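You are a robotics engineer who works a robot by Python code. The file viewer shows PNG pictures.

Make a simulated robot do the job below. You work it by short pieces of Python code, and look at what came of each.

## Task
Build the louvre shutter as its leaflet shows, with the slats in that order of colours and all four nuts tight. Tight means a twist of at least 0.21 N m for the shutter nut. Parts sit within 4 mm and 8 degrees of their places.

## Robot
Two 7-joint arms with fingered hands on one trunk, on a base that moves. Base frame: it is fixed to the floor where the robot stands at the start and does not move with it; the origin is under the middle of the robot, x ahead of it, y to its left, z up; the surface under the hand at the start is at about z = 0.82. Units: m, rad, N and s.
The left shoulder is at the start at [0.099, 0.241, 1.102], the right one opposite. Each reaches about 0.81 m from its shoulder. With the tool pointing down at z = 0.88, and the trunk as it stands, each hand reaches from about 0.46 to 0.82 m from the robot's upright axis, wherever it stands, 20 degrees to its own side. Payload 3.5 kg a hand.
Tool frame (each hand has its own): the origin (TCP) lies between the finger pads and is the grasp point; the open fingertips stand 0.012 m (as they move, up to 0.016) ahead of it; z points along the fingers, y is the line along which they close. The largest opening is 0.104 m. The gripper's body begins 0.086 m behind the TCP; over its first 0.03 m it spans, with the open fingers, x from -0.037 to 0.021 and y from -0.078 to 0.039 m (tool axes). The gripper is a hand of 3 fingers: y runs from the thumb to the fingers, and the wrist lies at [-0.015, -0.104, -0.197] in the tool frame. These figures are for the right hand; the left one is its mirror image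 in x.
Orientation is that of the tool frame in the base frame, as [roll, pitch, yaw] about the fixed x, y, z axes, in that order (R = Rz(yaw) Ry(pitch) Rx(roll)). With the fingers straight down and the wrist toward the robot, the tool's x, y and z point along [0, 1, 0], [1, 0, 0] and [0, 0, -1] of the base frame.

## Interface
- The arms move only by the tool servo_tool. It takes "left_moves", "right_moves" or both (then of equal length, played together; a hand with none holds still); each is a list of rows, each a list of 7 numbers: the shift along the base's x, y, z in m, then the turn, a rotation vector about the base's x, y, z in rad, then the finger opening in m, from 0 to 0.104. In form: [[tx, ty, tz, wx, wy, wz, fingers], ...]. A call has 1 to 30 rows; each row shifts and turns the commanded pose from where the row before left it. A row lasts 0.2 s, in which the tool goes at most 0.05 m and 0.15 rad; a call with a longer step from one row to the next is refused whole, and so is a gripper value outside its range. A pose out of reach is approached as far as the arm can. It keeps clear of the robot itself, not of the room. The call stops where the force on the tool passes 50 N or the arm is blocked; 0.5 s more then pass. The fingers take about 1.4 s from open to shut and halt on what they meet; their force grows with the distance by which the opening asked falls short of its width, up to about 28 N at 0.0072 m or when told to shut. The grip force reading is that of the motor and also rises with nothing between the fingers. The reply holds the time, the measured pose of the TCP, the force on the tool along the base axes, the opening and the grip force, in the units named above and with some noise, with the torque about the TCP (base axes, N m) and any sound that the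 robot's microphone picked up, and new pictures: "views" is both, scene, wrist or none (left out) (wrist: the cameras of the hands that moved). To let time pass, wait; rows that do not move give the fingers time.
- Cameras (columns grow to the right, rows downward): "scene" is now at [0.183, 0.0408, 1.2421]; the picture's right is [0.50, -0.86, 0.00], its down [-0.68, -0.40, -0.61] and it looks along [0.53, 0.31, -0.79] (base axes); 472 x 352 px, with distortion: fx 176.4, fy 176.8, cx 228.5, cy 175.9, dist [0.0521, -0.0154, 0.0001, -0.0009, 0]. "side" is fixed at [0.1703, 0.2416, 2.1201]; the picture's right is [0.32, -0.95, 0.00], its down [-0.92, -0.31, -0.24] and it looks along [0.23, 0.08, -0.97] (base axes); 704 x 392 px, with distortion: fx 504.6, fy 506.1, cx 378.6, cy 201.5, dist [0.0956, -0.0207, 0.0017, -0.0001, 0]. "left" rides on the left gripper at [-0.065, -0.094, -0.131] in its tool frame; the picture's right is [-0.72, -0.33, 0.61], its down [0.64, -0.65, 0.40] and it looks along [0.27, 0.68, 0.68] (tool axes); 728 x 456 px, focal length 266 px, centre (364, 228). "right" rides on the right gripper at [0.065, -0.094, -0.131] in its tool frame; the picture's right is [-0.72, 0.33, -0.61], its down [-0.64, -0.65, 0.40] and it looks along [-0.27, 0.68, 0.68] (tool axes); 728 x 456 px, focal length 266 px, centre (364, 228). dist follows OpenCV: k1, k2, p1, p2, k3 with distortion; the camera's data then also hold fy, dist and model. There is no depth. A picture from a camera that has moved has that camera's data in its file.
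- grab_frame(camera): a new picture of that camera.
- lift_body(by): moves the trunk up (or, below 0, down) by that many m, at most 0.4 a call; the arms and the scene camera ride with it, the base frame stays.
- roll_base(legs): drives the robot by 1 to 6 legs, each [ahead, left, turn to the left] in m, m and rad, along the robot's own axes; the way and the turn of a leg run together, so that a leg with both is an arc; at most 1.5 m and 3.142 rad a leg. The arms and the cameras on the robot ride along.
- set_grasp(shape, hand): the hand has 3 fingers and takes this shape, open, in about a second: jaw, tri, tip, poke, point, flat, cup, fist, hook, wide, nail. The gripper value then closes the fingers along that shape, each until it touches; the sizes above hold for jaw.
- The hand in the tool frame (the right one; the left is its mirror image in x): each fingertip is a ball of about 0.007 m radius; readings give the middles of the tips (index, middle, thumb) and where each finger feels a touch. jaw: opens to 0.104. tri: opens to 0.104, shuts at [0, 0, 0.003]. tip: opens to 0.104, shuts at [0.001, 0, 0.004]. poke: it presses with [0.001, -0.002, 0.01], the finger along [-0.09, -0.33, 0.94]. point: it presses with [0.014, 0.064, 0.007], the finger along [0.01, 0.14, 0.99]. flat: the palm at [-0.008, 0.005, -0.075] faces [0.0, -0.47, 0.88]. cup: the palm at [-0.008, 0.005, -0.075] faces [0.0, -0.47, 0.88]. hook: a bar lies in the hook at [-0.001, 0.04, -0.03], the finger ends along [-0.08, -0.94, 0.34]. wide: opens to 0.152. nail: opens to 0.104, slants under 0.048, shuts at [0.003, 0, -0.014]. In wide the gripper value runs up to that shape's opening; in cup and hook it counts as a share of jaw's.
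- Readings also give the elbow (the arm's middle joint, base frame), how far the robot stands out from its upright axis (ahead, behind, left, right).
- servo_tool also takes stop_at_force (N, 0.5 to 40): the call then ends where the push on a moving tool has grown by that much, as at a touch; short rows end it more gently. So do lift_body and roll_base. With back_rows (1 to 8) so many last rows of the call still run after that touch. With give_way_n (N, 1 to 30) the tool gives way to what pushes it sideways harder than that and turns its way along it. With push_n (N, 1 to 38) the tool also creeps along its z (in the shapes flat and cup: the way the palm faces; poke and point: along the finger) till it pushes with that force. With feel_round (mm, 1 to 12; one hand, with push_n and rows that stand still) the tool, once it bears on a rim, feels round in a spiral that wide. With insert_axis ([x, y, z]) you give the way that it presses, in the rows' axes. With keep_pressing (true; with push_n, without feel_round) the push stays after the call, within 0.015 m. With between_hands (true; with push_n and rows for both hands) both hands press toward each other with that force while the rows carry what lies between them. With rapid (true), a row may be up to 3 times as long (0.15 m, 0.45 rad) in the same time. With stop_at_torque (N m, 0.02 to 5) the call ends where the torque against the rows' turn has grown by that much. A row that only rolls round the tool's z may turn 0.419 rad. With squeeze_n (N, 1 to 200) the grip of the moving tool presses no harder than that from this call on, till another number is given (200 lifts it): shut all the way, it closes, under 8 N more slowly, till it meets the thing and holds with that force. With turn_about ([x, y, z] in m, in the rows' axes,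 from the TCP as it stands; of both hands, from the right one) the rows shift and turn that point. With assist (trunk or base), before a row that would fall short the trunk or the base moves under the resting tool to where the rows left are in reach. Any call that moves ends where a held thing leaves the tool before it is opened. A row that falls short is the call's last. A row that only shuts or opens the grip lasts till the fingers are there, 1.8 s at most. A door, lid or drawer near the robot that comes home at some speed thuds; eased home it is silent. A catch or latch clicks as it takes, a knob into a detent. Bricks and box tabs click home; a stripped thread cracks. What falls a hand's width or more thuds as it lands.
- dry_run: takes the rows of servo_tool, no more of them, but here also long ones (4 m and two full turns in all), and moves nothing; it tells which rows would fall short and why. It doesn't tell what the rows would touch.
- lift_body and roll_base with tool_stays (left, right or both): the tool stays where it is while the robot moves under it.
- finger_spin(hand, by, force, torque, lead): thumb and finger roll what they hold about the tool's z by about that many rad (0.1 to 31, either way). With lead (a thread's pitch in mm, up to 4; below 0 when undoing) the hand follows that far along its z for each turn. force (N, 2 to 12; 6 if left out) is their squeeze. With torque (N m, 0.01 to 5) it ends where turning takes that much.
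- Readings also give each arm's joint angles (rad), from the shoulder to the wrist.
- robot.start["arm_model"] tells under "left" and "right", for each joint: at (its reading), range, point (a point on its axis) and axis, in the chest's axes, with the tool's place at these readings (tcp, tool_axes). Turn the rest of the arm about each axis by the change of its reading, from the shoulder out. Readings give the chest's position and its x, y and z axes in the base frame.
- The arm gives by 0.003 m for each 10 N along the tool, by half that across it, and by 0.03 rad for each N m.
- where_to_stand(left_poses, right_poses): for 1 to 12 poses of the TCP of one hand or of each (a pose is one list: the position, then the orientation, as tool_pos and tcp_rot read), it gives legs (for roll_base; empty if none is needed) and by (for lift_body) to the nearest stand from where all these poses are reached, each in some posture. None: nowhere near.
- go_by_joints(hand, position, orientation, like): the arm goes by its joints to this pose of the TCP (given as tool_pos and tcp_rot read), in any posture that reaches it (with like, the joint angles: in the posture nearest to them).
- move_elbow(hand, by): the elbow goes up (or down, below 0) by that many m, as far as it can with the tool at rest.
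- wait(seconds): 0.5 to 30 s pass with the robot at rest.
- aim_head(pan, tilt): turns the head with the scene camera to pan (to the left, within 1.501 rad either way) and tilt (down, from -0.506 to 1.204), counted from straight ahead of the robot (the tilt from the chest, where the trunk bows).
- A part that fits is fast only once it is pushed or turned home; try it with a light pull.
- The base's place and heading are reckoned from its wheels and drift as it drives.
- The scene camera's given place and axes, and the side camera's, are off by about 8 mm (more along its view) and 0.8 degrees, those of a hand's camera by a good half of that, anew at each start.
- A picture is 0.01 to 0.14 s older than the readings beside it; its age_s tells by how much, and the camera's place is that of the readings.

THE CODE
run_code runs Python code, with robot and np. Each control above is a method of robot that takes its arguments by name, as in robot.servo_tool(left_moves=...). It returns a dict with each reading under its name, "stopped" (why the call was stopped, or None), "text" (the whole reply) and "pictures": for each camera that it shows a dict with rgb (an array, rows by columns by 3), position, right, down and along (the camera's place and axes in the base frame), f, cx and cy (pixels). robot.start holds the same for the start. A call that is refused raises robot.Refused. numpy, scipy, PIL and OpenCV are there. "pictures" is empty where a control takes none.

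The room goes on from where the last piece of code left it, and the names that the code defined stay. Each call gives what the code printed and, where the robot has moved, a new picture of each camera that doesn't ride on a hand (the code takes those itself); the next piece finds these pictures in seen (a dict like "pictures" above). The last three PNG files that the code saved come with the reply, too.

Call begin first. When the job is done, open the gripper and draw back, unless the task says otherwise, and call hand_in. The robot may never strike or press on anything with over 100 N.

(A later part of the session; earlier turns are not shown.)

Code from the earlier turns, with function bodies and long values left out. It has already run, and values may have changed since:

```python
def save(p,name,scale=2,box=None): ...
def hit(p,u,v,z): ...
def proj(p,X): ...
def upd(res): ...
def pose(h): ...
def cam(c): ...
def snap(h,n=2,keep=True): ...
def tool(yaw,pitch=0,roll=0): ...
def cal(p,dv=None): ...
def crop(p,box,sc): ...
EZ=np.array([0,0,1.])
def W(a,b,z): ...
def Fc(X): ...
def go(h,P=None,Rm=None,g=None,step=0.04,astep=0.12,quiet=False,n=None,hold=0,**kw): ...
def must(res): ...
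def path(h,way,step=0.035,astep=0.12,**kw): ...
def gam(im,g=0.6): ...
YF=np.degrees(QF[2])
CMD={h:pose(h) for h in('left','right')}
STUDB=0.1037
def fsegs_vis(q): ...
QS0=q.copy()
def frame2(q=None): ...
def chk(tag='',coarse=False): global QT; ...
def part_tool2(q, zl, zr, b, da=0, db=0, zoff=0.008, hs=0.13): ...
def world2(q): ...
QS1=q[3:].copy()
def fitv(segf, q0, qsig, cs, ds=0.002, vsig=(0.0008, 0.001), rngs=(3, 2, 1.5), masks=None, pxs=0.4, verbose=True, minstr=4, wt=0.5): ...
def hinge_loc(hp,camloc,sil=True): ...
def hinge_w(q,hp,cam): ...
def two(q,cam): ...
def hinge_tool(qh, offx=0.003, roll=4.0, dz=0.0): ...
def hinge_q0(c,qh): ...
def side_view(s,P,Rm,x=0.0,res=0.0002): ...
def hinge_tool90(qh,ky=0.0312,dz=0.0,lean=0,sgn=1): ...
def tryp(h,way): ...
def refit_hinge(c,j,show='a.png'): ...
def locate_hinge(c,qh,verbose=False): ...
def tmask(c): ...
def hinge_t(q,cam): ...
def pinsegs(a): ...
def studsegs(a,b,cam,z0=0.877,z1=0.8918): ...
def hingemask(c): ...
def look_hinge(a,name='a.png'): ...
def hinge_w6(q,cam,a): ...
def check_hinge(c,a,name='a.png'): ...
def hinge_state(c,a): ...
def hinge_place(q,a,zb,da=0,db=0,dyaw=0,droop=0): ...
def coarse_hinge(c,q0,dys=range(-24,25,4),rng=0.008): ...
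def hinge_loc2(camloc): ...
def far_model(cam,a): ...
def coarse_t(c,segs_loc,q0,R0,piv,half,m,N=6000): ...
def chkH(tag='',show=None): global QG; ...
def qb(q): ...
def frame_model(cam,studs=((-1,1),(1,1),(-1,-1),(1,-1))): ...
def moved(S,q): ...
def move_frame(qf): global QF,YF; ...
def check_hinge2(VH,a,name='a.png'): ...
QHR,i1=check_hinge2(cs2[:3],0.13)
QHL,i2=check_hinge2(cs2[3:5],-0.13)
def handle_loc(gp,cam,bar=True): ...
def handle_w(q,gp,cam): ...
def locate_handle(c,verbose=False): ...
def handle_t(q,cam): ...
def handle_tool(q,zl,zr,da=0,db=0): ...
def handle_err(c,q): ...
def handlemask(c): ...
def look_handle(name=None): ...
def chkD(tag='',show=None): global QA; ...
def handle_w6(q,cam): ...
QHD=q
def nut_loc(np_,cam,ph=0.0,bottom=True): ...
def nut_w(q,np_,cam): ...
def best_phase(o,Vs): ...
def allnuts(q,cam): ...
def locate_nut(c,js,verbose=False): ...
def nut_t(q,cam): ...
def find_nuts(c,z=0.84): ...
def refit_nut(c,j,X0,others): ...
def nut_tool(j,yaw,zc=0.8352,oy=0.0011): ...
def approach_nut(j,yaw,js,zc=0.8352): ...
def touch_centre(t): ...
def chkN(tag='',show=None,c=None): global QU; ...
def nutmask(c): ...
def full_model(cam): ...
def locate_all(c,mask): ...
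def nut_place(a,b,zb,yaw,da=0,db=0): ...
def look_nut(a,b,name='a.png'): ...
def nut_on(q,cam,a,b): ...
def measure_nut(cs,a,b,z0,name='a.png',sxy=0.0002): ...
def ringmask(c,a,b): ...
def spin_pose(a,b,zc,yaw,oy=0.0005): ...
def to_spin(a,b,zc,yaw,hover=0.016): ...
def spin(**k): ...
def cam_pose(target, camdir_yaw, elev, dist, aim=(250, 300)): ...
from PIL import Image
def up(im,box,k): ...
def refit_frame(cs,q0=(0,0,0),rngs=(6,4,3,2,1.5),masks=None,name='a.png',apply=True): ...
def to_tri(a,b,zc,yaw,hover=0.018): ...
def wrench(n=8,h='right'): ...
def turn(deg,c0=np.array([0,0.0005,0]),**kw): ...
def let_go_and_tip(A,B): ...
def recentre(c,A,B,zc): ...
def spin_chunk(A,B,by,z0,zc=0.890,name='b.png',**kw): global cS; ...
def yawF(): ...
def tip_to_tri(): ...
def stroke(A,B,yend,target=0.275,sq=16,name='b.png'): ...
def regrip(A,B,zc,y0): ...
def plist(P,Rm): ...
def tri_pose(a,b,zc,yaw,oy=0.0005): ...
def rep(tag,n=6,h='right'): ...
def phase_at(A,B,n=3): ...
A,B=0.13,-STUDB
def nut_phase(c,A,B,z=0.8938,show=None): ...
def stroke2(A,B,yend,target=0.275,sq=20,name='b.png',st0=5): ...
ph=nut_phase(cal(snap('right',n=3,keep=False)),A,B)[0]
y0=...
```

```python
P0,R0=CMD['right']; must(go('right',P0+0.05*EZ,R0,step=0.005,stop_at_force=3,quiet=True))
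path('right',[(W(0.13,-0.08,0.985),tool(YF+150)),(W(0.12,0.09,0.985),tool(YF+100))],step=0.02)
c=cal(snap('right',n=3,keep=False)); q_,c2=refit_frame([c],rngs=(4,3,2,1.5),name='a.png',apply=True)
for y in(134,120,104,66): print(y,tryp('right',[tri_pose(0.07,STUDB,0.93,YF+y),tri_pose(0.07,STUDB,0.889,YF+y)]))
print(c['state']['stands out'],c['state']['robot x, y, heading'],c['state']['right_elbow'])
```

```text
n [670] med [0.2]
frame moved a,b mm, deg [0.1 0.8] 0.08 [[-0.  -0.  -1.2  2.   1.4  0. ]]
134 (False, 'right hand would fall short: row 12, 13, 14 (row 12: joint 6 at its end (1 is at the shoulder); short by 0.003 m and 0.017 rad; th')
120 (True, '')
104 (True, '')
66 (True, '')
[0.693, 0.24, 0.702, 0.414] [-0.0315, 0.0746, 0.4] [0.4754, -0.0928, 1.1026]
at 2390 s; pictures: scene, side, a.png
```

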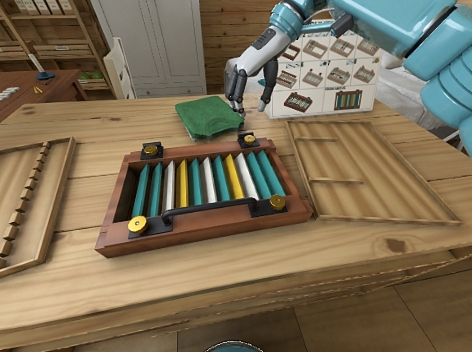

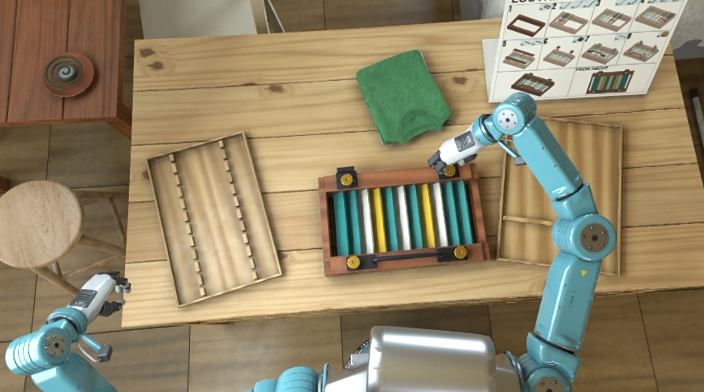

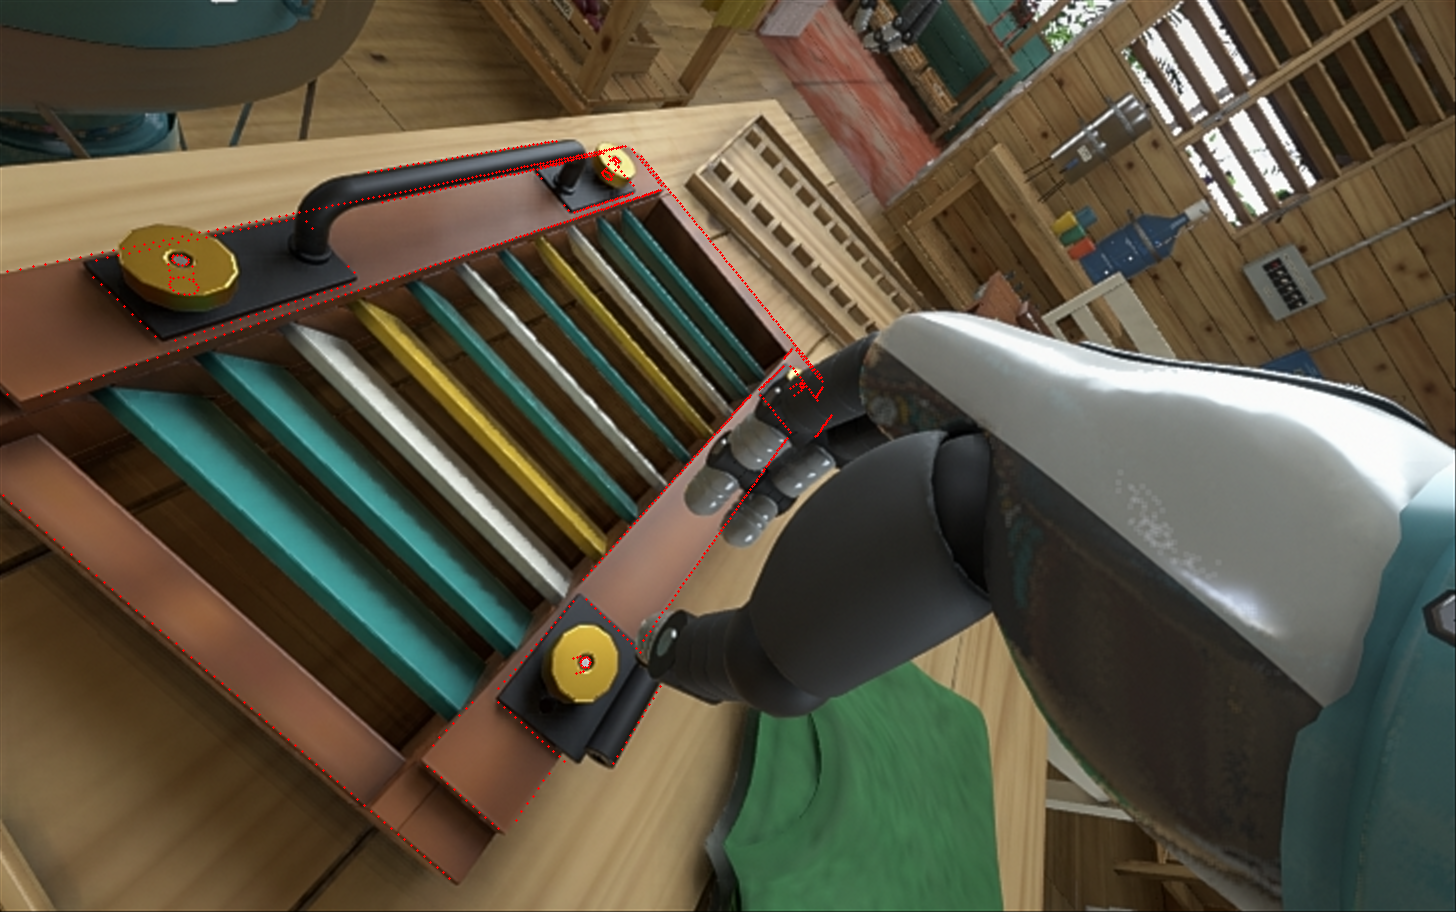

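```python
r=upd(robot.aim_head(pan=1.45,tilt=0.6)); p=r['pictures']['scene']; Image.fromarray(p['rgb']).resize((944,704),Image.BICUBIC).save('a.png')
r=upd(robot.aim_head(pan=-0.148,tilt=0.852))
pl=cam('left'); Image.fromarray(pl['rgb']).save('b.png')
```

```text
at 2394 s; pictures: scene, side, a.png, b.png
```

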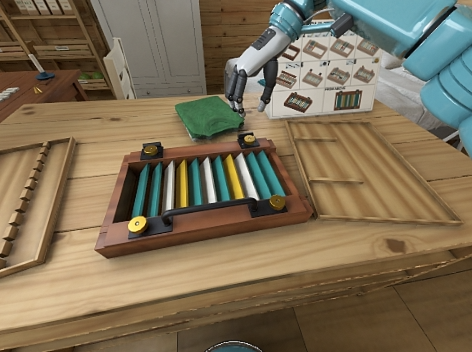

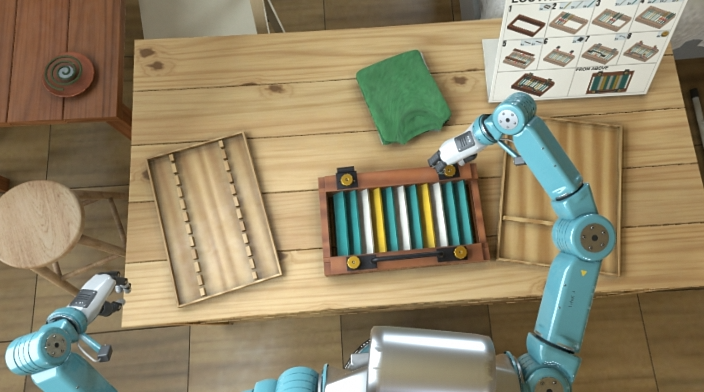

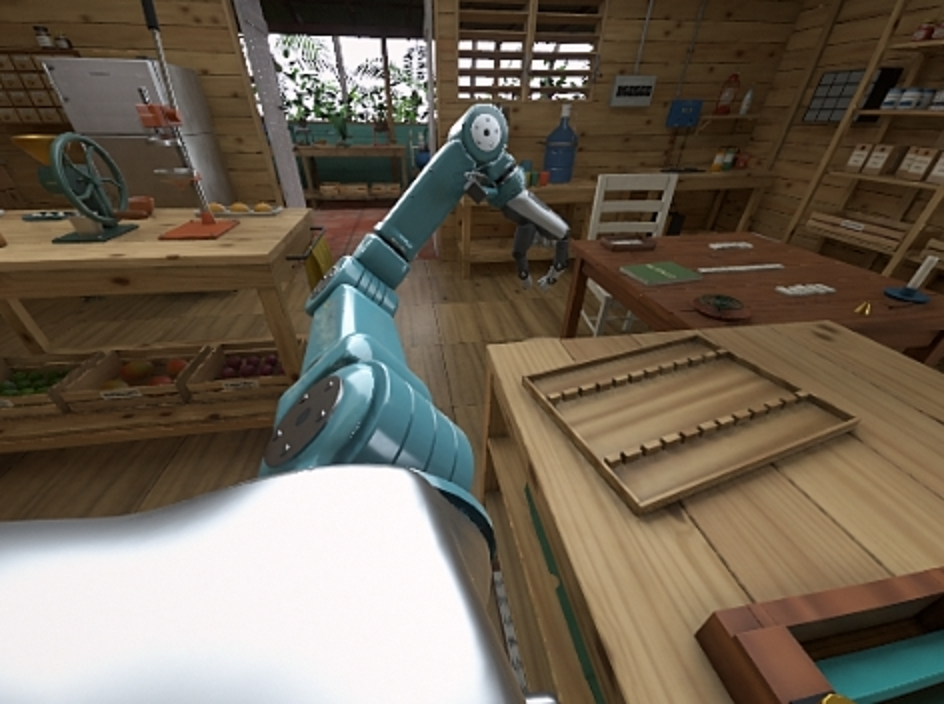

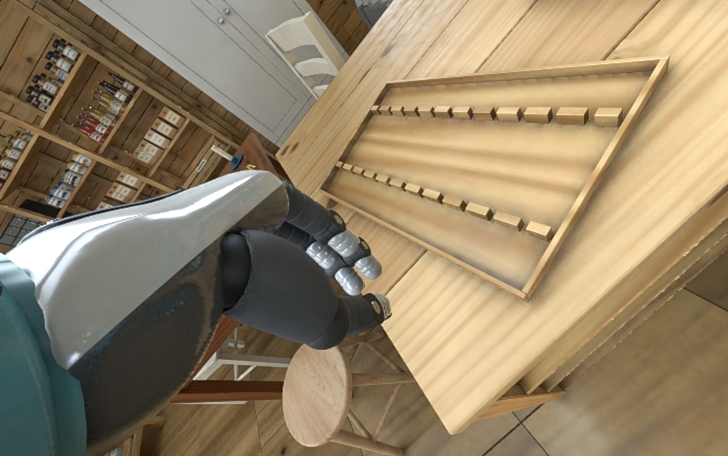

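```python
bx,by,bh=-0.0315,0.0746,0.4
def rob_xy(X): d=X[:2]-[bx,by]; return np.array([d[0]*np.cos(bh)+d[1]*np.sin(bh),-d[0]*np.sin(bh)+d[1]*np.cos(bh)]).round(2)
print(p['position'],rob_xy(p['position']))
for z in(0.75,0.82,0.9):
    print(z,[rob_xy(hit(p,u/2,v/2,z)) for u,v in((275,257),(312,209),(0,262),(488,345))])
print('floor',[rob_xy(hit(p,u/2,v/2,0.0)) for u,v in((0,480),(270,450))])
print('left elbow',rob_xy(np.array([-0.1715,0.6007,1.0])),'hand',rob_xy(np.array([0.06,0.785,1])))
```

```text
[0.0797 0.2241 1.1996] [0.16 0.09]
0.75 [array([-0.34,  1.43]), array([-0.36,  2.17]), array([-1.21,  1.46]), array([0.32, 0.77])]
0.82 [array([-0.26,  1.22]), array([-0.28,  1.85]), array([-1.  ,  1.25]), array([0.29, 0.66])]
0.9 [array([-0.17,  0.98]), array([-0.19,  1.48]), array([-0.75,  1.01]), array([0.26, 0.54])]
floor [array([-1.46,  1.19]), array([-0.5,  1.2])]
left elbow [0.08 0.54] hand [0.36 0.62]
at 2394 s; pictures: none, as the robot has not moved
```

```python
r=upd(robot.roll_base(legs=[[-0.006,0.2,0.0]])); print(r['stopped'],r['robot x, y, heading'],r.get('sound'))
for h in('left','right'): CMD[h]=pose(h)
print(Fc(CMD['right'][0]),yawF())
go('right',W(-0.13,0.09,0.97),tool(YF+100),step=0.015)
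c=cal(snap('right',n=3,keep=False)); q_,c2=refit_frame([c],rngs=(8,6,4,3,2,1.5),name='a.png',apply=False)
```

```text
None [-0.113, 0.2562, 0.401] None
[-0.081   0.0904  0.9851] 99.62668485004923
right t 2397.8 pos [0.4696 0.4226 0.9679] err mm [-1.3  0.7 -2.1] mrad [-1.  4.  0.] F [-0.4, -0.3, 0.6] w 0.0338 gf 0.0 | stop: None 
n [312] med [0.24]
frame moved a,b mm, deg [-1.6  0.1] -0.0 [[ 0.  -0.  -1.   0.8 -0.4  0. ]]
at 2398 s; pictures: scene, side, a.png
```

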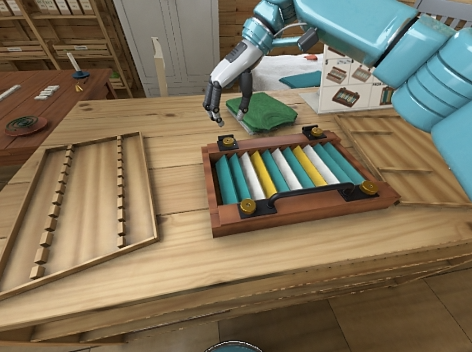

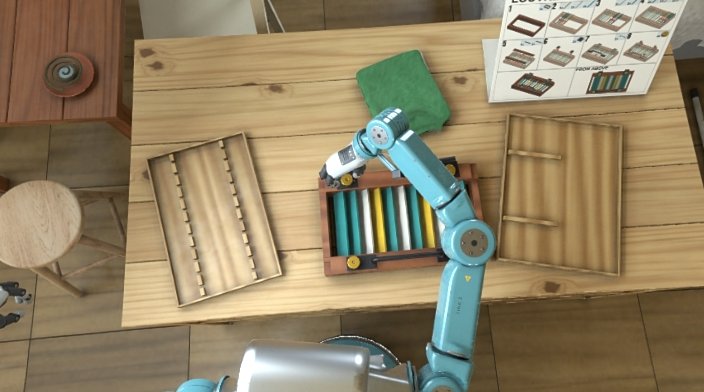

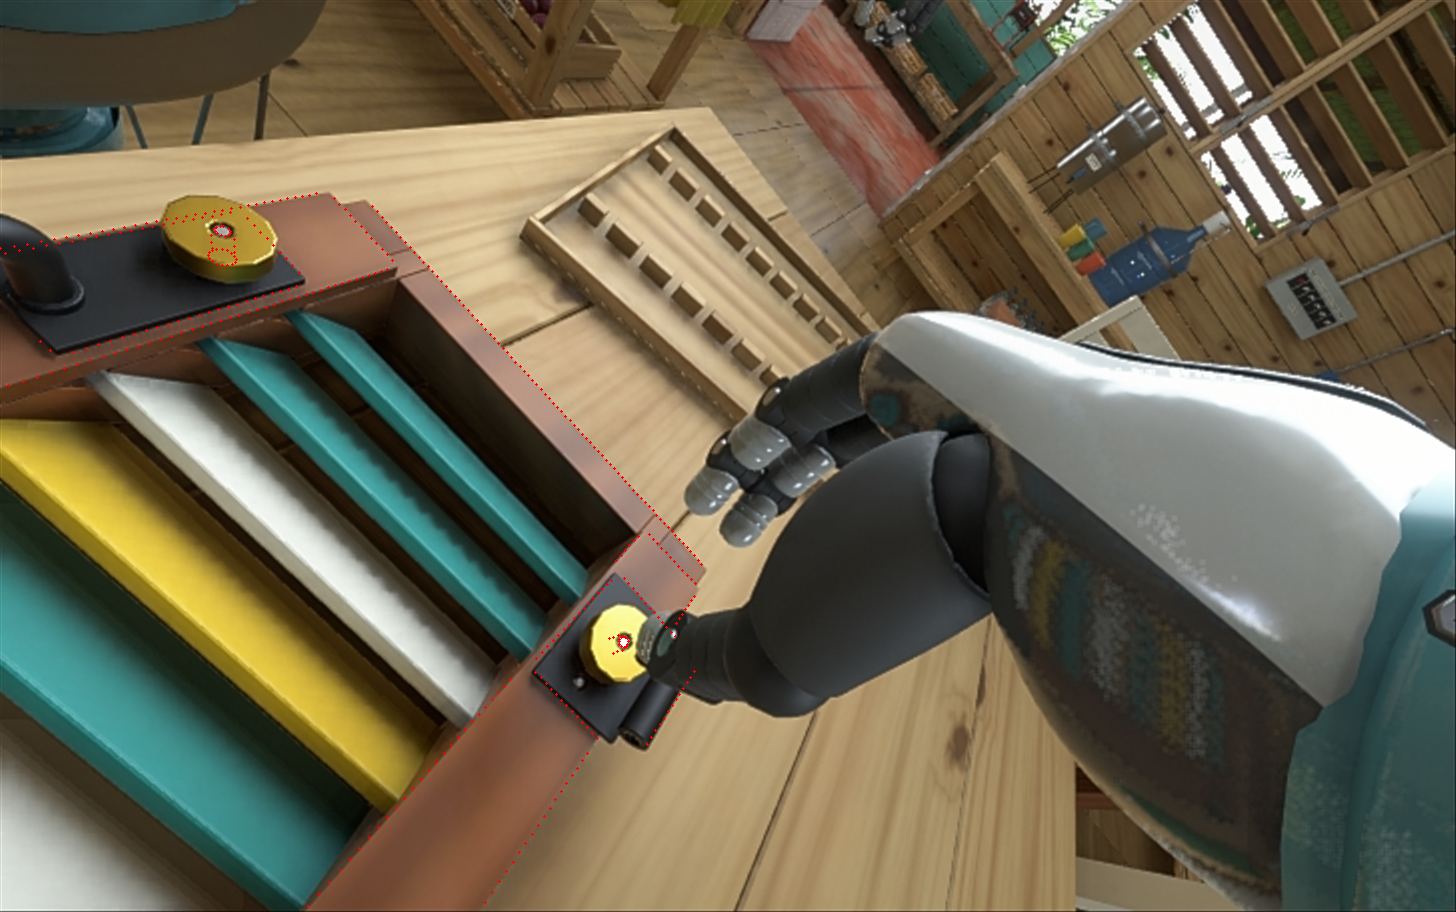

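```python
move_frame(q_); A,B=-0.13,STUDB; OX=0.0013
c=to_tri(A,B,0.8900,YF+104)
ph=np.mean([nut_phase(cal(snap('right',n=3,keep=False)),A,B,show='a.png')[0] for k in range(2)])
y0=(ph+20-YF)%30
while y0+30<122: y0+=30
print(ph,y0)
regrip(A,B,0.8900,y0)
print(stroke2(A,B,70,sq=20,target=0.265,st0=5))
```

```text
grip centre off (a,b,z mm) [-1.  -0.  -0.3] [-0.36, -0.29, -0.15] None
17.114201243773806 102.73350066592697
regrip off [ 0.3 -0.5  0.1]
phase before 17.2
grip yaw 102.8 Ftool [-0.1 -0.7 -0. ] Mz 0.010 +-0.012 gf 14.2 tips x [ 9.  -8.2 -0.6] y [ 19.3  18.3 -18.2] 
     nut turned -0.3 amp 0.12 [[0.0059, 0.0148, 0.0033], [-0.006, 0.0139, 0.0037], [0.0007, -0.0131, 0.0027]]
    None [0.02, 0.04, 0.01]
turn yaw 98.0 Ftool [ 0.  -0.4 -0. ] Mz 0.045 +-0.006 gf 17.0 tips x [ 8.4 -9.  -0.9] y [ 18.4  16.8 -17.8] 
     nut turned 0.2 amp 0.26 [[0.0084, 0.0153, 0.0035], [-0.0059, 0.0145, 0.0039], [-0.0002, -0.0124, 0.0028]]
    None [0.02, 0.01, 0.09]
turn yaw 93.2 Ftool [-0.9 -0.1  0.1] Mz 0.138 +-0.003 gf 19.9 tips x [ 7.7 -9.  -1.8] y [ 17.2  16.8 -17. ] 
     nut turned 1.1 amp 0.18 [[0.007, 0.0141, 0.003], [-0.0073, 0.0134, 0.0037], [0.0006, -0.013, 0.0023]]
    None [0.0, -0.02, 0.16]
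turn yaw 88.2 Ftool [-1.9 -0.1 -0.2] Mz 0.175 +-0.005 gf 20.3 tips x [ 7.7 -9.  -1.6] y [ 17.2  17.2 -16.6] 
     nut turned 3.2 amp 0.19 [[0.0067, 0.0137, 0.0029], [-0.0071, 0.0128, 0.0041], [-0.0002, -0.0132, 0.0032]]
    None [0.0, -0.02, 0.25]
turn yaw 83.0 Ftool [-3.3 -0.  -0.4] Mz 0.190 +-0.007 gf 20.0 tips x [  7.2 -10.3  -0.2] y [ 18.8  16.6 -17.8] 
     nut turned 9.7 amp 0.19 [[0.0066, 0.0148, 0.0031], [-0.0071, 0.0122, 0.0029], [0.0011, -0.0117, 0.0026]]
    None [0.01, 0.01, 0.23]
turn yaw 78.3 Ftool [-0.9 -0.3 -0. ] Mz 0.215 +-0.019 gf 19.8 tips x [  7.8 -10.3  -0.7] y [ 17.6  16.6 -16.9] 
     nut turned 12.6 amp 0.18 [[0.0069, 0.014, 0.0031], [-0.008, 0.0118, 0.0025], [-0.0001, -0.012, 0.0034]]
    None [0.01, 0.01, 0.22]
turn yaw 75.1 Ftool [-2.5  0.2 -0.4] Mz 0.219 +-0.009 gf 19.6 tips x [  7.8 -10.   -0.7] y [ 17.6  17.3 -16.9] 
     nut turned 17.2 amp 0.06 [[0.007, 0.0146, 0.0031], [-0.0073, 0.0123, 0.0031], [0.0, -0.0118, 0.0034]]
    None [0.01, 0.02, 0.23]
turn yaw 72.4 Ftool [-2.3  0.1 -0.2] Mz 0.221 +-0.010 gf 20.2 tips x [  9.2 -10.3  -0.7] y [ 16.9  15.9 -16.9] 
     nut turned 7.5 amp 0.11 [[0.0082, 0.0142, 0.0031], [-0.0075, 0.0124, 0.0034], [0.0007, -0.0118, 0.0019]]
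    None [0.0, -0.01, 0.22]
turn yaw 70.2 Ftool [-4.3  1.1 -0.4] Mz 0.241 +-0.005 gf 20.4 tips x [ 8.2 -8.9  0.5] y [ 18.   17.1 -16.7] 
     nut turned 17.8 amp 0.15 [[0.0071, 0.0156, 0.0035], [-0.006, 0.0131, 0.0038], [0.0015, -0.0131, 0.0032]]
eased yaw 75.2 Ftool [-5.4  1.3 -0.1] Mz 0.130 +-0.030 gf 20.2 tips x [ 8.3 -9.   1.2] y [ 19.2  16.5 -16.5] 
     nut turned 18.8 amp 0.14 None
n [146] med [0.14]
frame moved a,b mm, deg [0.7 0.3] 0.03 [[-0.   0.  -0.6  0.3 -1.  -0. ]]
(False, np.float64(0.24125), array([0.0007, 0.0003, 0.0005]))
at 2451 s; pictures: scene, side, a.png, b.png
```

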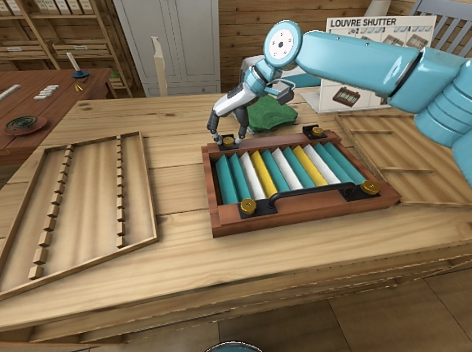

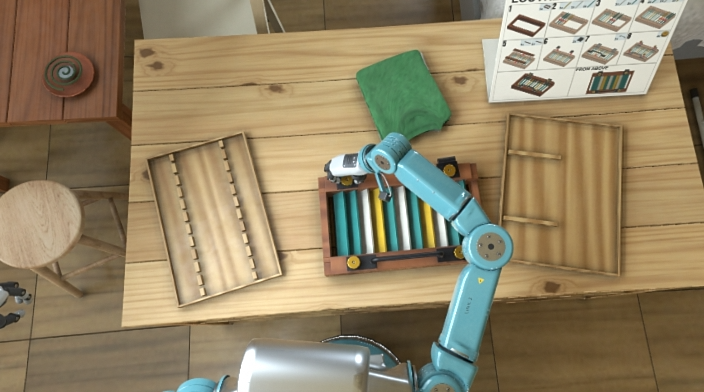

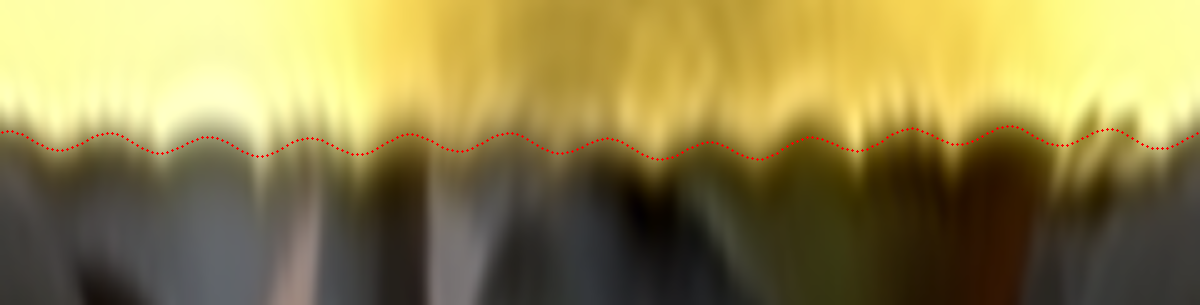

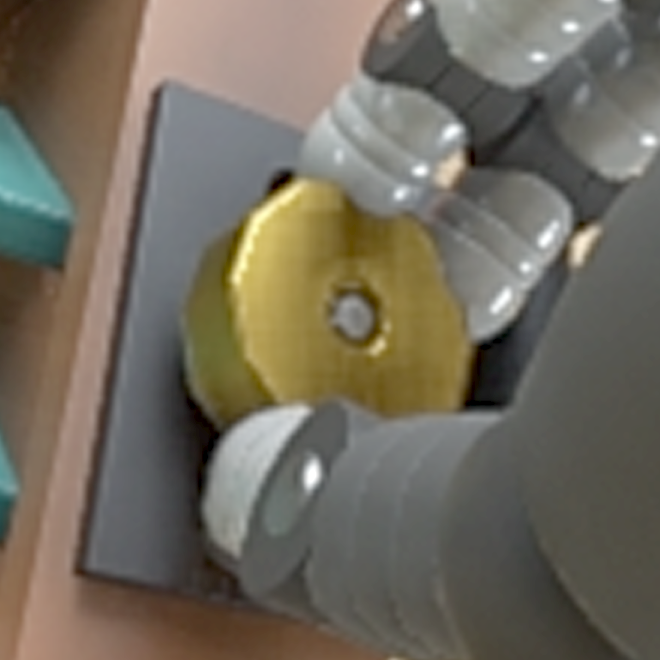

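```python
regrip(A,B,0.8900,100)
ph=np.mean([nut_phase(cal(snap('right',n=3,keep=False)),A,B,show='a.png')[0] for k in range(1)])
y0=(ph+20-YF)%30
while y0+30<122: y0+=30
print(ph,y0)
regrip(A,B,0.8900,y0)
print(stroke2(A,B,y0-30,sq=20,target=0.268,st0=5))
```

```text
regrip off [-1.2 -0.  -0.2]
0.4760713177773188 116.09537073993047
regrip off [ 0.2 -0.1 -0.5]
phase before 0.0
grip yaw 116.2 Ftool [-1.1 -2.   0.2] Mz 0.017 +-0.017 gf 19.8 tips x [ 8.6 -9.2 -0.6] y [ 17.8  17.2 -17.5] 
     nut turned 2.6 amp 0.09 [[0.0074, 0.0138, 0.0038], [-0.0069, 0.013, 0.0032], [0.0012, -0.0131, 0.0027]]
    None [0.01, 0.01, 0.17]
turn yaw 111.4 Ftool [-0.7 -0.8 -0.4] Mz 0.155 +-0.012 gf 20.2 tips x [ 7.7 -9.2 -2.1] y [ 18.6  17.2 -19. ] 
     nut turned -3.9 amp 0.07 [[0.0071, 0.0136, 0.0023], [-0.0071, 0.0125, 0.003], [0.0001, -0.0142, 0.0034]]
    None [0.01, 0.05, 0.24]
turn yaw 106.7 Ftool [-1.  -1.  -0.2] Mz 0.245 +-0.014 gf 20.0 tips x [ 7.7 -9.8 -0.5] y [ 18.6  17.2 -17.8] 
     nut turned 4.0 amp 0.21 [[0.0072, 0.0143, 0.0027], [-0.0089, 0.0116, 0.0025], [0.0001, -0.0138, 0.0029]]
    None [0.0, -0.02, 0.3]
turn yaw 103.6 Ftool [-2.3 -0.7 -0.7] Mz 0.260 +-0.007 gf 20.1 tips x [  7.7 -10.4   0. ] y [ 18.6  17.1 -17.4] 
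     nut turned 9.1 amp 0.14 [[0.007, 0.0145, 0.0043], [-0.0083, 0.0121, 0.0029], [0.0011, -0.0135, 0.0038]]
    None [0.0, 0.07, 0.3]
turn yaw 100.8 Ftool [-2.3 -0.6 -0.6] Mz 0.283 +-0.007 gf 19.5 tips x [ 8.7 -8.8  0. ] y [ 18.   16.9 -17.4] 
     nut turned 12.5 amp 0.15 [[0.0056, 0.0136, 0.0032], [-0.0075, 0.0118, 0.0026], [0.0009, -0.0141, 0.0021]]
again yaw 100.8 Ftool [-1.5 -0.3 -0.5] Mz 0.268 +-0.008 gf 20.2 tips x [ 8.3 -8.8  0. ] y [ 17.6  16.9 -17.4] 
eased yaw 106.2 Ftool [-1.9  0.3 -0.2] Mz 0.115 +-0.005 gf 19.7 tips x [ 8.3 -9.1  0.2] y [ 17.6  16.1 -17.8] 
     nut turned 9.8 amp 0.18 None
n [223] med [0.16]
frame moved a,b mm, deg [1.6 0.3] 0.02 [[-0.   0.  -0.6  0.5 -0.3 -0. ]]
(True, np.float64(0.28250000000000003), array([0.0016, 0.0003, 0.0003]))
at 2494 s; pictures: scene, side, a.png, b.png
```

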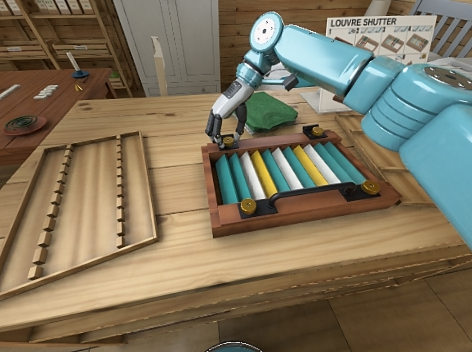

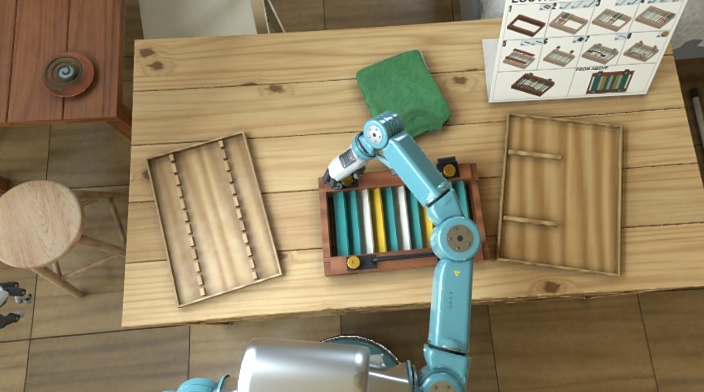

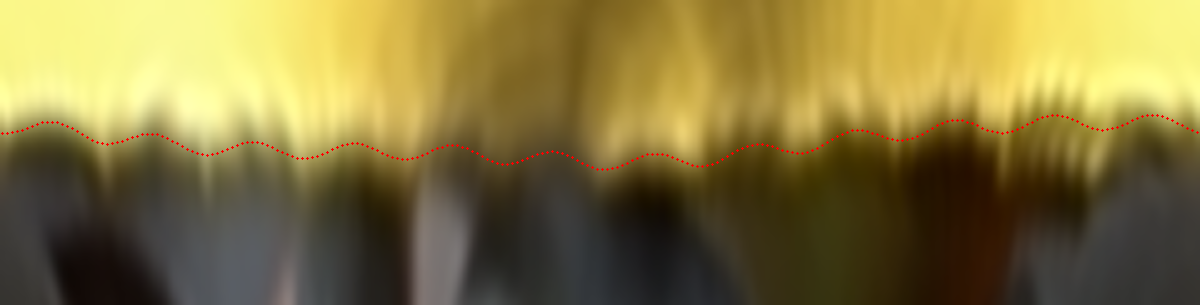

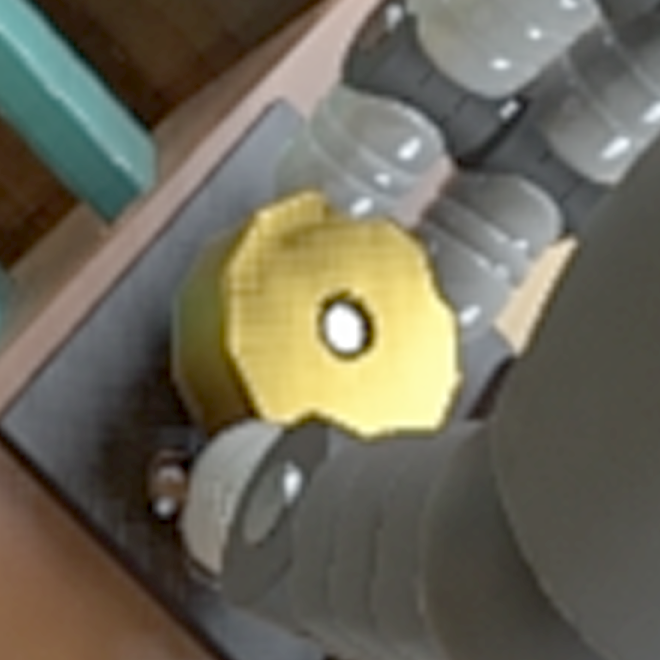

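```python
P0,R0=CMD['right']; must(go('right',P0+0.05*EZ,R0,step=0.005,stop_at_force=3,quiet=True))
A,B=0.13,STUDB
for y in(120,100,80): print('FR',y,tryp('right',[(W(0.13,0.10,0.96),tool(YF+y)),tri_pose(A,B,0.889,YF+y)]))
path('right',[(W(0.12,0.10,0.96),tool(YF+100))],step=0.02)
c=cal(snap('right',n=3,keep=False)); q_,c2=refit_frame([c],rngs=(4,3,2,1.5),name=None,apply=True); print(c['state']['right_elbow'])
c=to_tri(A,B,0.8900,YF+104)
ph=np.mean([nut_phase(cal(snap('right',n=3,keep=False)),A,B,show='a.png')[0] for k in range(1)])
y0=(ph+20-YF)%30
while y0+30<122: y0+=30
print(ph,y0,c['state']['right_elbow'])
regrip(A,B,0.8900,y0)
print(stroke2(A,B,y0-20,sq=20,target=0.245,st0=4))
```

```text
FR 120 (False, 'right hand would fall short: row 12, 13, 14 (row 12: joint 5, 6 at its end (1 is at the shoulder); short by 0.01 m and 0.017 rad;')
FR 100 (True, '')
FR 80 (True, '')
n [680] med [0.24]
frame moved a,b mm, deg [ 0.5 -0.6] -0.02 [[ 0.   0.  -1.4  2.   0.  -0. ]]
[0.3933, 0.0564, 1.0858]
grip centre off (a,b,z mm) [-0.7 -0.3  0.6] [0.21, -0.27, -0.02] None
18.587385268334906 104.22896779756542 [0.3945, 0.0561, 1.0563]
regrip off [-0.2 -0.6 -0.5]
phase before 18.5
grip yaw 104.1 Ftool [ 0.8 -1.4  0. ] Mz 0.000 +-0.006 gf 15.8 tips x [ 9.1 -9.5  0.2] y [ 18.6  17.8 -19. ] 
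     nut turned 0.6 amp 0.13 [[0.0061, 0.0135, 0.0046], [-0.0063, 0.0144, 0.0033], [0.0002, -0.0131, 0.0026]]
    None [-0.01, 0.01, 0.0]
turn yaw 100.3 Ftool [ 1.  -0.2 -0.1] Mz 0.048 +-0.010 gf 16.0 tips x [ 9.9 -9.5 -1.3] y [ 18.4  17.8 -18.5] 
     nut turned 0.1 amp 0.20 [[0.0066, 0.0138, 0.0033], [-0.0051, 0.0142, 0.0033], [0.0006, -0.0126, 0.0037]]
    None [0.01, -0.02, 0.07]
turn yaw 96.5 Ftool [ 1.8 -0.7  0.1] Mz 0.107 +-0.009 gf 20.0 tips x [ 8.5 -8.5 -1.3] y [ 18.9  16.9 -18.5] 
     nut turned -1.2 amp 0.11 [[0.0082, 0.0141, 0.0033], [-0.0068, 0.0131, 0.0024], [0.0, -0.0131, 0.0028]]
    None [0.03, 0.03, 0.13]
turn yaw 92.3 Ftool [-0.6 -3.  -0. ] Mz 0.153 +-0.011 gf 19.7 tips x [ 9.9 -8.8 -1.3] y [ 17.2  16.7 -18.5] 
     nut turned -0.2 amp 0.26 [[0.0072, 0.013, 0.0038], [-0.0069, 0.0119, 0.0033], [0.0008, -0.0137, 0.0034]]
    None [-0.02, 0.0, 0.27]
turn yaw 88.4 Ftool [-2.9 -2.2  0. ] Mz 0.250 +-0.006 gf 20.4 tips x [ 8.4 -9.7 -0.9] y [ 16.8  16.3 -17.6] 
     nut turned 0.5 amp 0.22 [[0.0074, 0.0135, 0.0033], [-0.0073, 0.0121, 0.0028], [0.0008, -0.0134, 0.0029]]
again yaw 88.6 Ftool [-4.  -2.5  0.1] Mz 0.260 +-0.009 gf 19.9 tips x [ 8.8 -9.7 -0.9] y [ 16.6  16.3 -17.7] 
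eased yaw 93.6 Ftool [-5.2 -2.3  0.1] Mz 0.190 +-0.000 gf 20.4 tips x [ 7.7 -9.7  1.9] y [ 18.8  16.3 -18.1] 
     nut turned 0.1 amp 0.11 None
n [443] med [0.17]
frame moved a,b mm, deg [0.4 1.2] -0.1 [[-0.  -0.  -1.   1.2  0.1  0. ]]
(True, np.float64(0.25), array([ 0.0004,  0.0012, -0.0017]))
at 2540 s; pictures: scene, side, a.png, b.png
```

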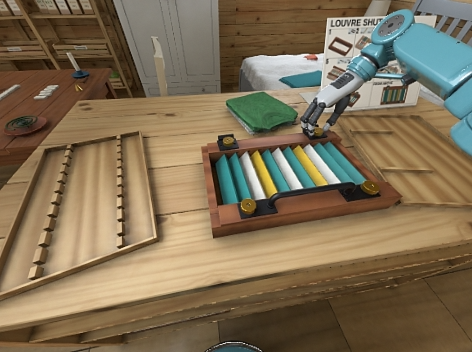

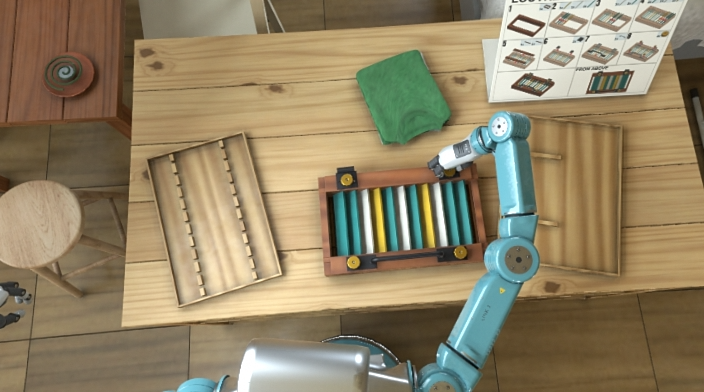

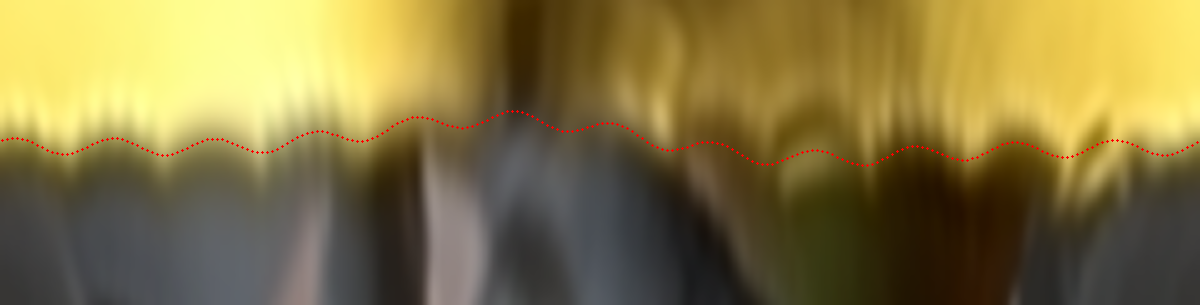

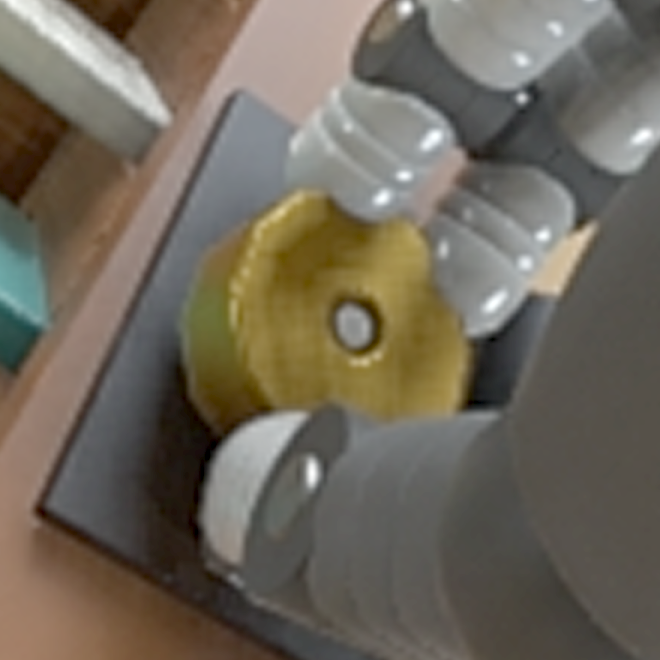

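```python
P0,R0=CMD['right']; must(go('right',P0+0.07*EZ,R0,step=0.006,stop_at_force=3,quiet=True))
A,B=-0.13,-STUDB
for y in(175,160,140):
    print('NL',y,tryp('right',[(W(0.0,0.0,0.975),tool(YF+120)),(W(A,B,0.975),tool(YF+y)),tri_pose(A,B,0.889,YF+y)]))
for y in(45,30,15):
    print('NL',y,tryp('right',[(W(-0.1,0.05,0.975),tool(YF+60)),(W(A,B,0.975),tool(YF+y)),tri_pose(A,B,0.889,YF+y)]))
```

```text
NL 175 (True, '')
NL 160 (True, '')
NL 140 (True, '')
NL 45 (True, '')
NL 30 (True, '')
NL 15 (False, 'right hand would fall short: row 27 (row 27: joint 4 at its end (1 is at the shoulder); short by 0.008 m and 0.0 rad; the last pos')
at 2543 s; pictures: scene, side
```

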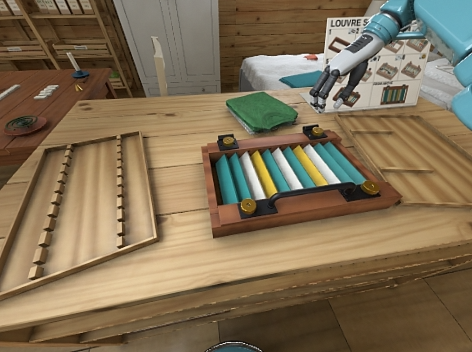

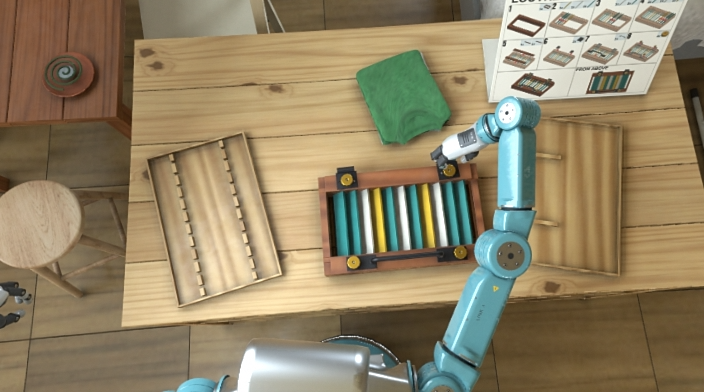

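```python
path('right',[(W(0.0,0.0,0.975),tool(YF+120)),(W(A,B,0.975),tool(YF+160)),(W(A,B,0.945),tool(YF+160))],step=0.02)
c=cal(snap('right',n=3,keep=False)); q_,c2=refit_frame([c],rngs=(4,3,2,1.5),name=None,apply=True); print(c['state']['right_elbow'])
c=to_tri(A,B,0.8900,YF+160)
ph,amp,off=nut_phase(cal(snap('right',n=3,keep=False)),A,B,show='a.png')
y0=(ph+20-YF)%30
while y0+30<179: y0+=30
print(ph,amp,off,y0,c['state']['right_elbow'])
regrip(A,B,0.8900,y0)
print(stroke2(A,B,max(y0-20,136),sq=20,target=0.245,st0=4))
```

```text
n [272] med [0.25]
frame moved a,b mm, deg [ 1.5 -0. ] -0.31 [[-0.   0.  -0.4 -0.2  1.2  0. ]]
[0.3967, 0.1003, 1.0725]
grip centre off (a,b,z mm) [0.1 0.9 0.4] [0.02, 0.28, -0.06] None
23.181345754191774 0.09226537844639911 [ 0.1807 -0.0973] 169.12906143592107 [0.3958, 0.0893, 1.0468]
regrip off [-0.  -0.2 -0.5]
phase before 22.3
grip yaw 169.7 Ftool [-0.1  0.2 -0. ] Mz -0.003 +-0.018 gf 20.1 tips x [ 8.7 -8.5  0.1] y [ 19.2  16.9 -16.9] 
     nut turned 0.3 amp 0.11 [[0.0067, 0.0153, 0.0037], [-0.0064, 0.0128, 0.0046], [-0.0001, -0.0137, 0.0034]]
    None [-0.01, 0.01, 0.04]
turn yaw 165.6 Ftool [-0.4 -3.1 -0.4] Mz 0.033 +-0.006 gf 19.8 tips x [ 9.6 -9.6 -1.6] y [ 17.9  16.8 -18. ] 
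     nut turned 2.5 amp 0.14 [[0.0079, 0.0135, 0.0042], [-0.0057, 0.0129, 0.0041], [-0.0004, -0.0134, 0.0032]]
    None [-0.02, 0.04, 0.14]
turn yaw 161.6 Ftool [-0.  -3.1 -0.4] Mz 0.135 +-0.006 gf 19.3 tips x [ 8.4 -9.7 -1.6] y [ 17.8  16.5 -18. ] 
     nut turned -0.6 amp 0.18 [[0.0069, 0.0141, 0.0039], [-0.0073, 0.0112, 0.0034], [0.0, -0.0128, 0.0035]]
    None [0.01, 0.02, 0.2]
turn yaw 157.8 Ftool [-1.6 -3.2  0. ] Mz 0.175 +-0.012 gf 20.2 tips x [ 8.9 -9.7 -1.6] y [ 18.3  16.5 -18. ] 
     nut turned 0.9 amp 0.30 [[0.0071, 0.0152, 0.003], [-0.0066, 0.0112, 0.0033], [0.0019, -0.0126, 0.003]]
    None [0.0, -0.04, 0.25]
turn yaw 153.8 Ftool [-3.7 -3.2 -0. ] Mz 0.270 +-0.013 gf 19.9 tips x [ 8.9 -9.7 -1.6] y [ 18.3  16.5 -18. ] 
     nut turned 4.3 amp 0.20 [[0.0078, 0.014, 0.0029], [-0.0068, 0.0118, 0.0036], [0.0008, -0.0125, 0.0031]]
again yaw 153.8 Ftool [-4.9 -3.2 -0. ] Mz 0.244 +-0.015 gf 19.7 tips x [ 8.9 -9.6 -0.2] y [ 18.2  14.7 -18.1] 
eased yaw 159.6 Ftool [-6.2 -2.3  0.1] Mz 0.105 +-0.035 gf 19.8 tips x [ 8.3 -9.6  1.4] y [ 18.8  14.5 -16.7] 
     nut turned 0.2 amp 0.10 None
n [135] med [0.36]
frame moved a,b mm, deg [ 0.1 -0.3] 0.11 [[ 0.   0.  -0.6  0.1  0.8 -0. ]]
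(True, np.float64(0.27), array([ 0.0001, -0.0003,  0.0019]))
at 2587 s; pictures: scene, side, a.png, b.png
```

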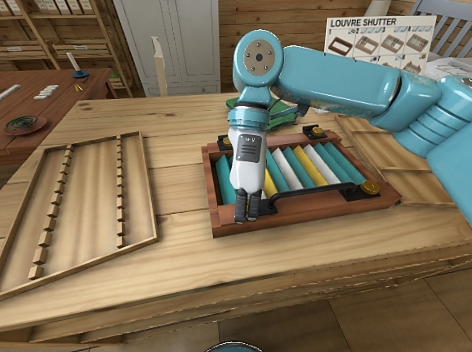

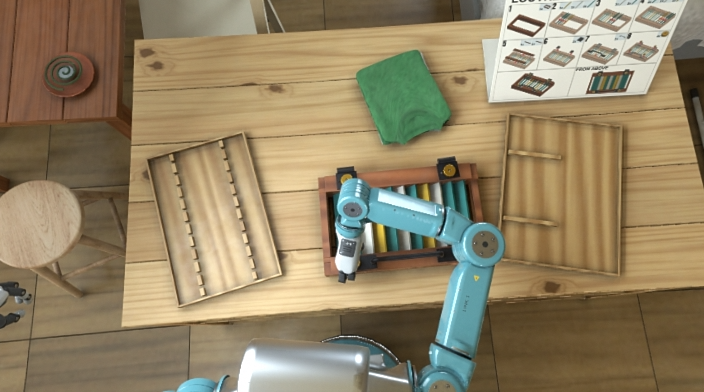

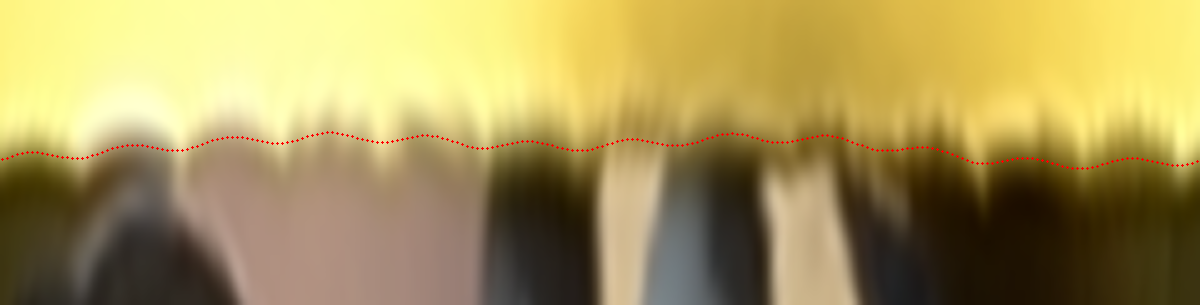

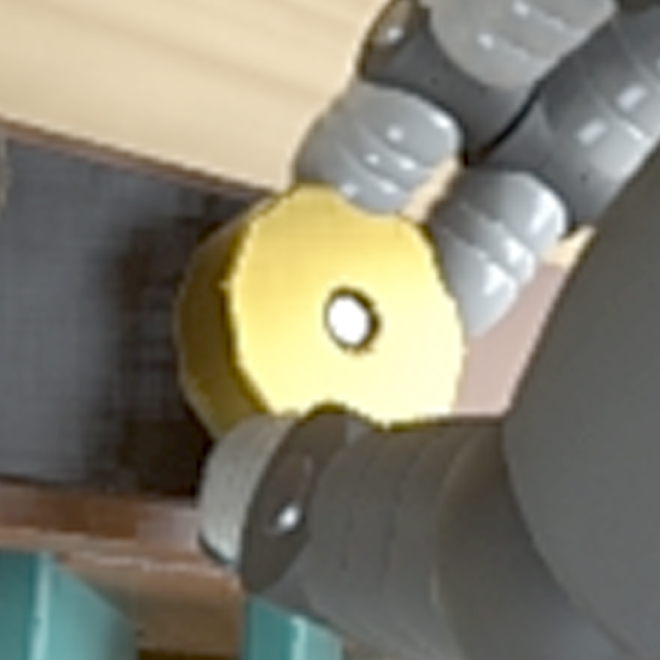

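```python
P0,R0=CMD['right']; must(go('right',P0+0.08*EZ,R0,step=0.006,stop_at_force=3,quiet=True))
print(QHL,QHR,QHD,QS0,QS1)
path('right',[(W(-0.08,-0.02,1.0),tool(YF+110)),(W(0.0,0.08,1.02),tool(YF+50))],step=0.02)
V1=cal(snap('right',n=3,keep=False)); print(V1['state']['right_elbow'])
q_,c2=refit_frame([V1],rngs=(4,3,2,1.5),name='a.png',apply=True)
```

```text
[-0.0004 -0.0006  0.8793 -0.0061 -0.0089 -0.0437] [ 0.0004  0.0004  0.8788  0.0073 -0.0026  0.0185] [ 0.0004  0.0004  0.8792 -0.0031  0.0009  0.0024] [-0.0002  0.1035  0.875   0.0012  0.      0.    ] [ 0.0005 -0.1042  0.875   0.0014  0.      0.    ]
[0.364, -0.0288, 1.12]
n [386] med [0.19]
frame moved a,b mm, deg [-1.8  0.9] 0.38 [[-0.  -0.  -2.4  0.3 -0.7 -0. ]]
at 2595 s; pictures: scene, side, a.png
```

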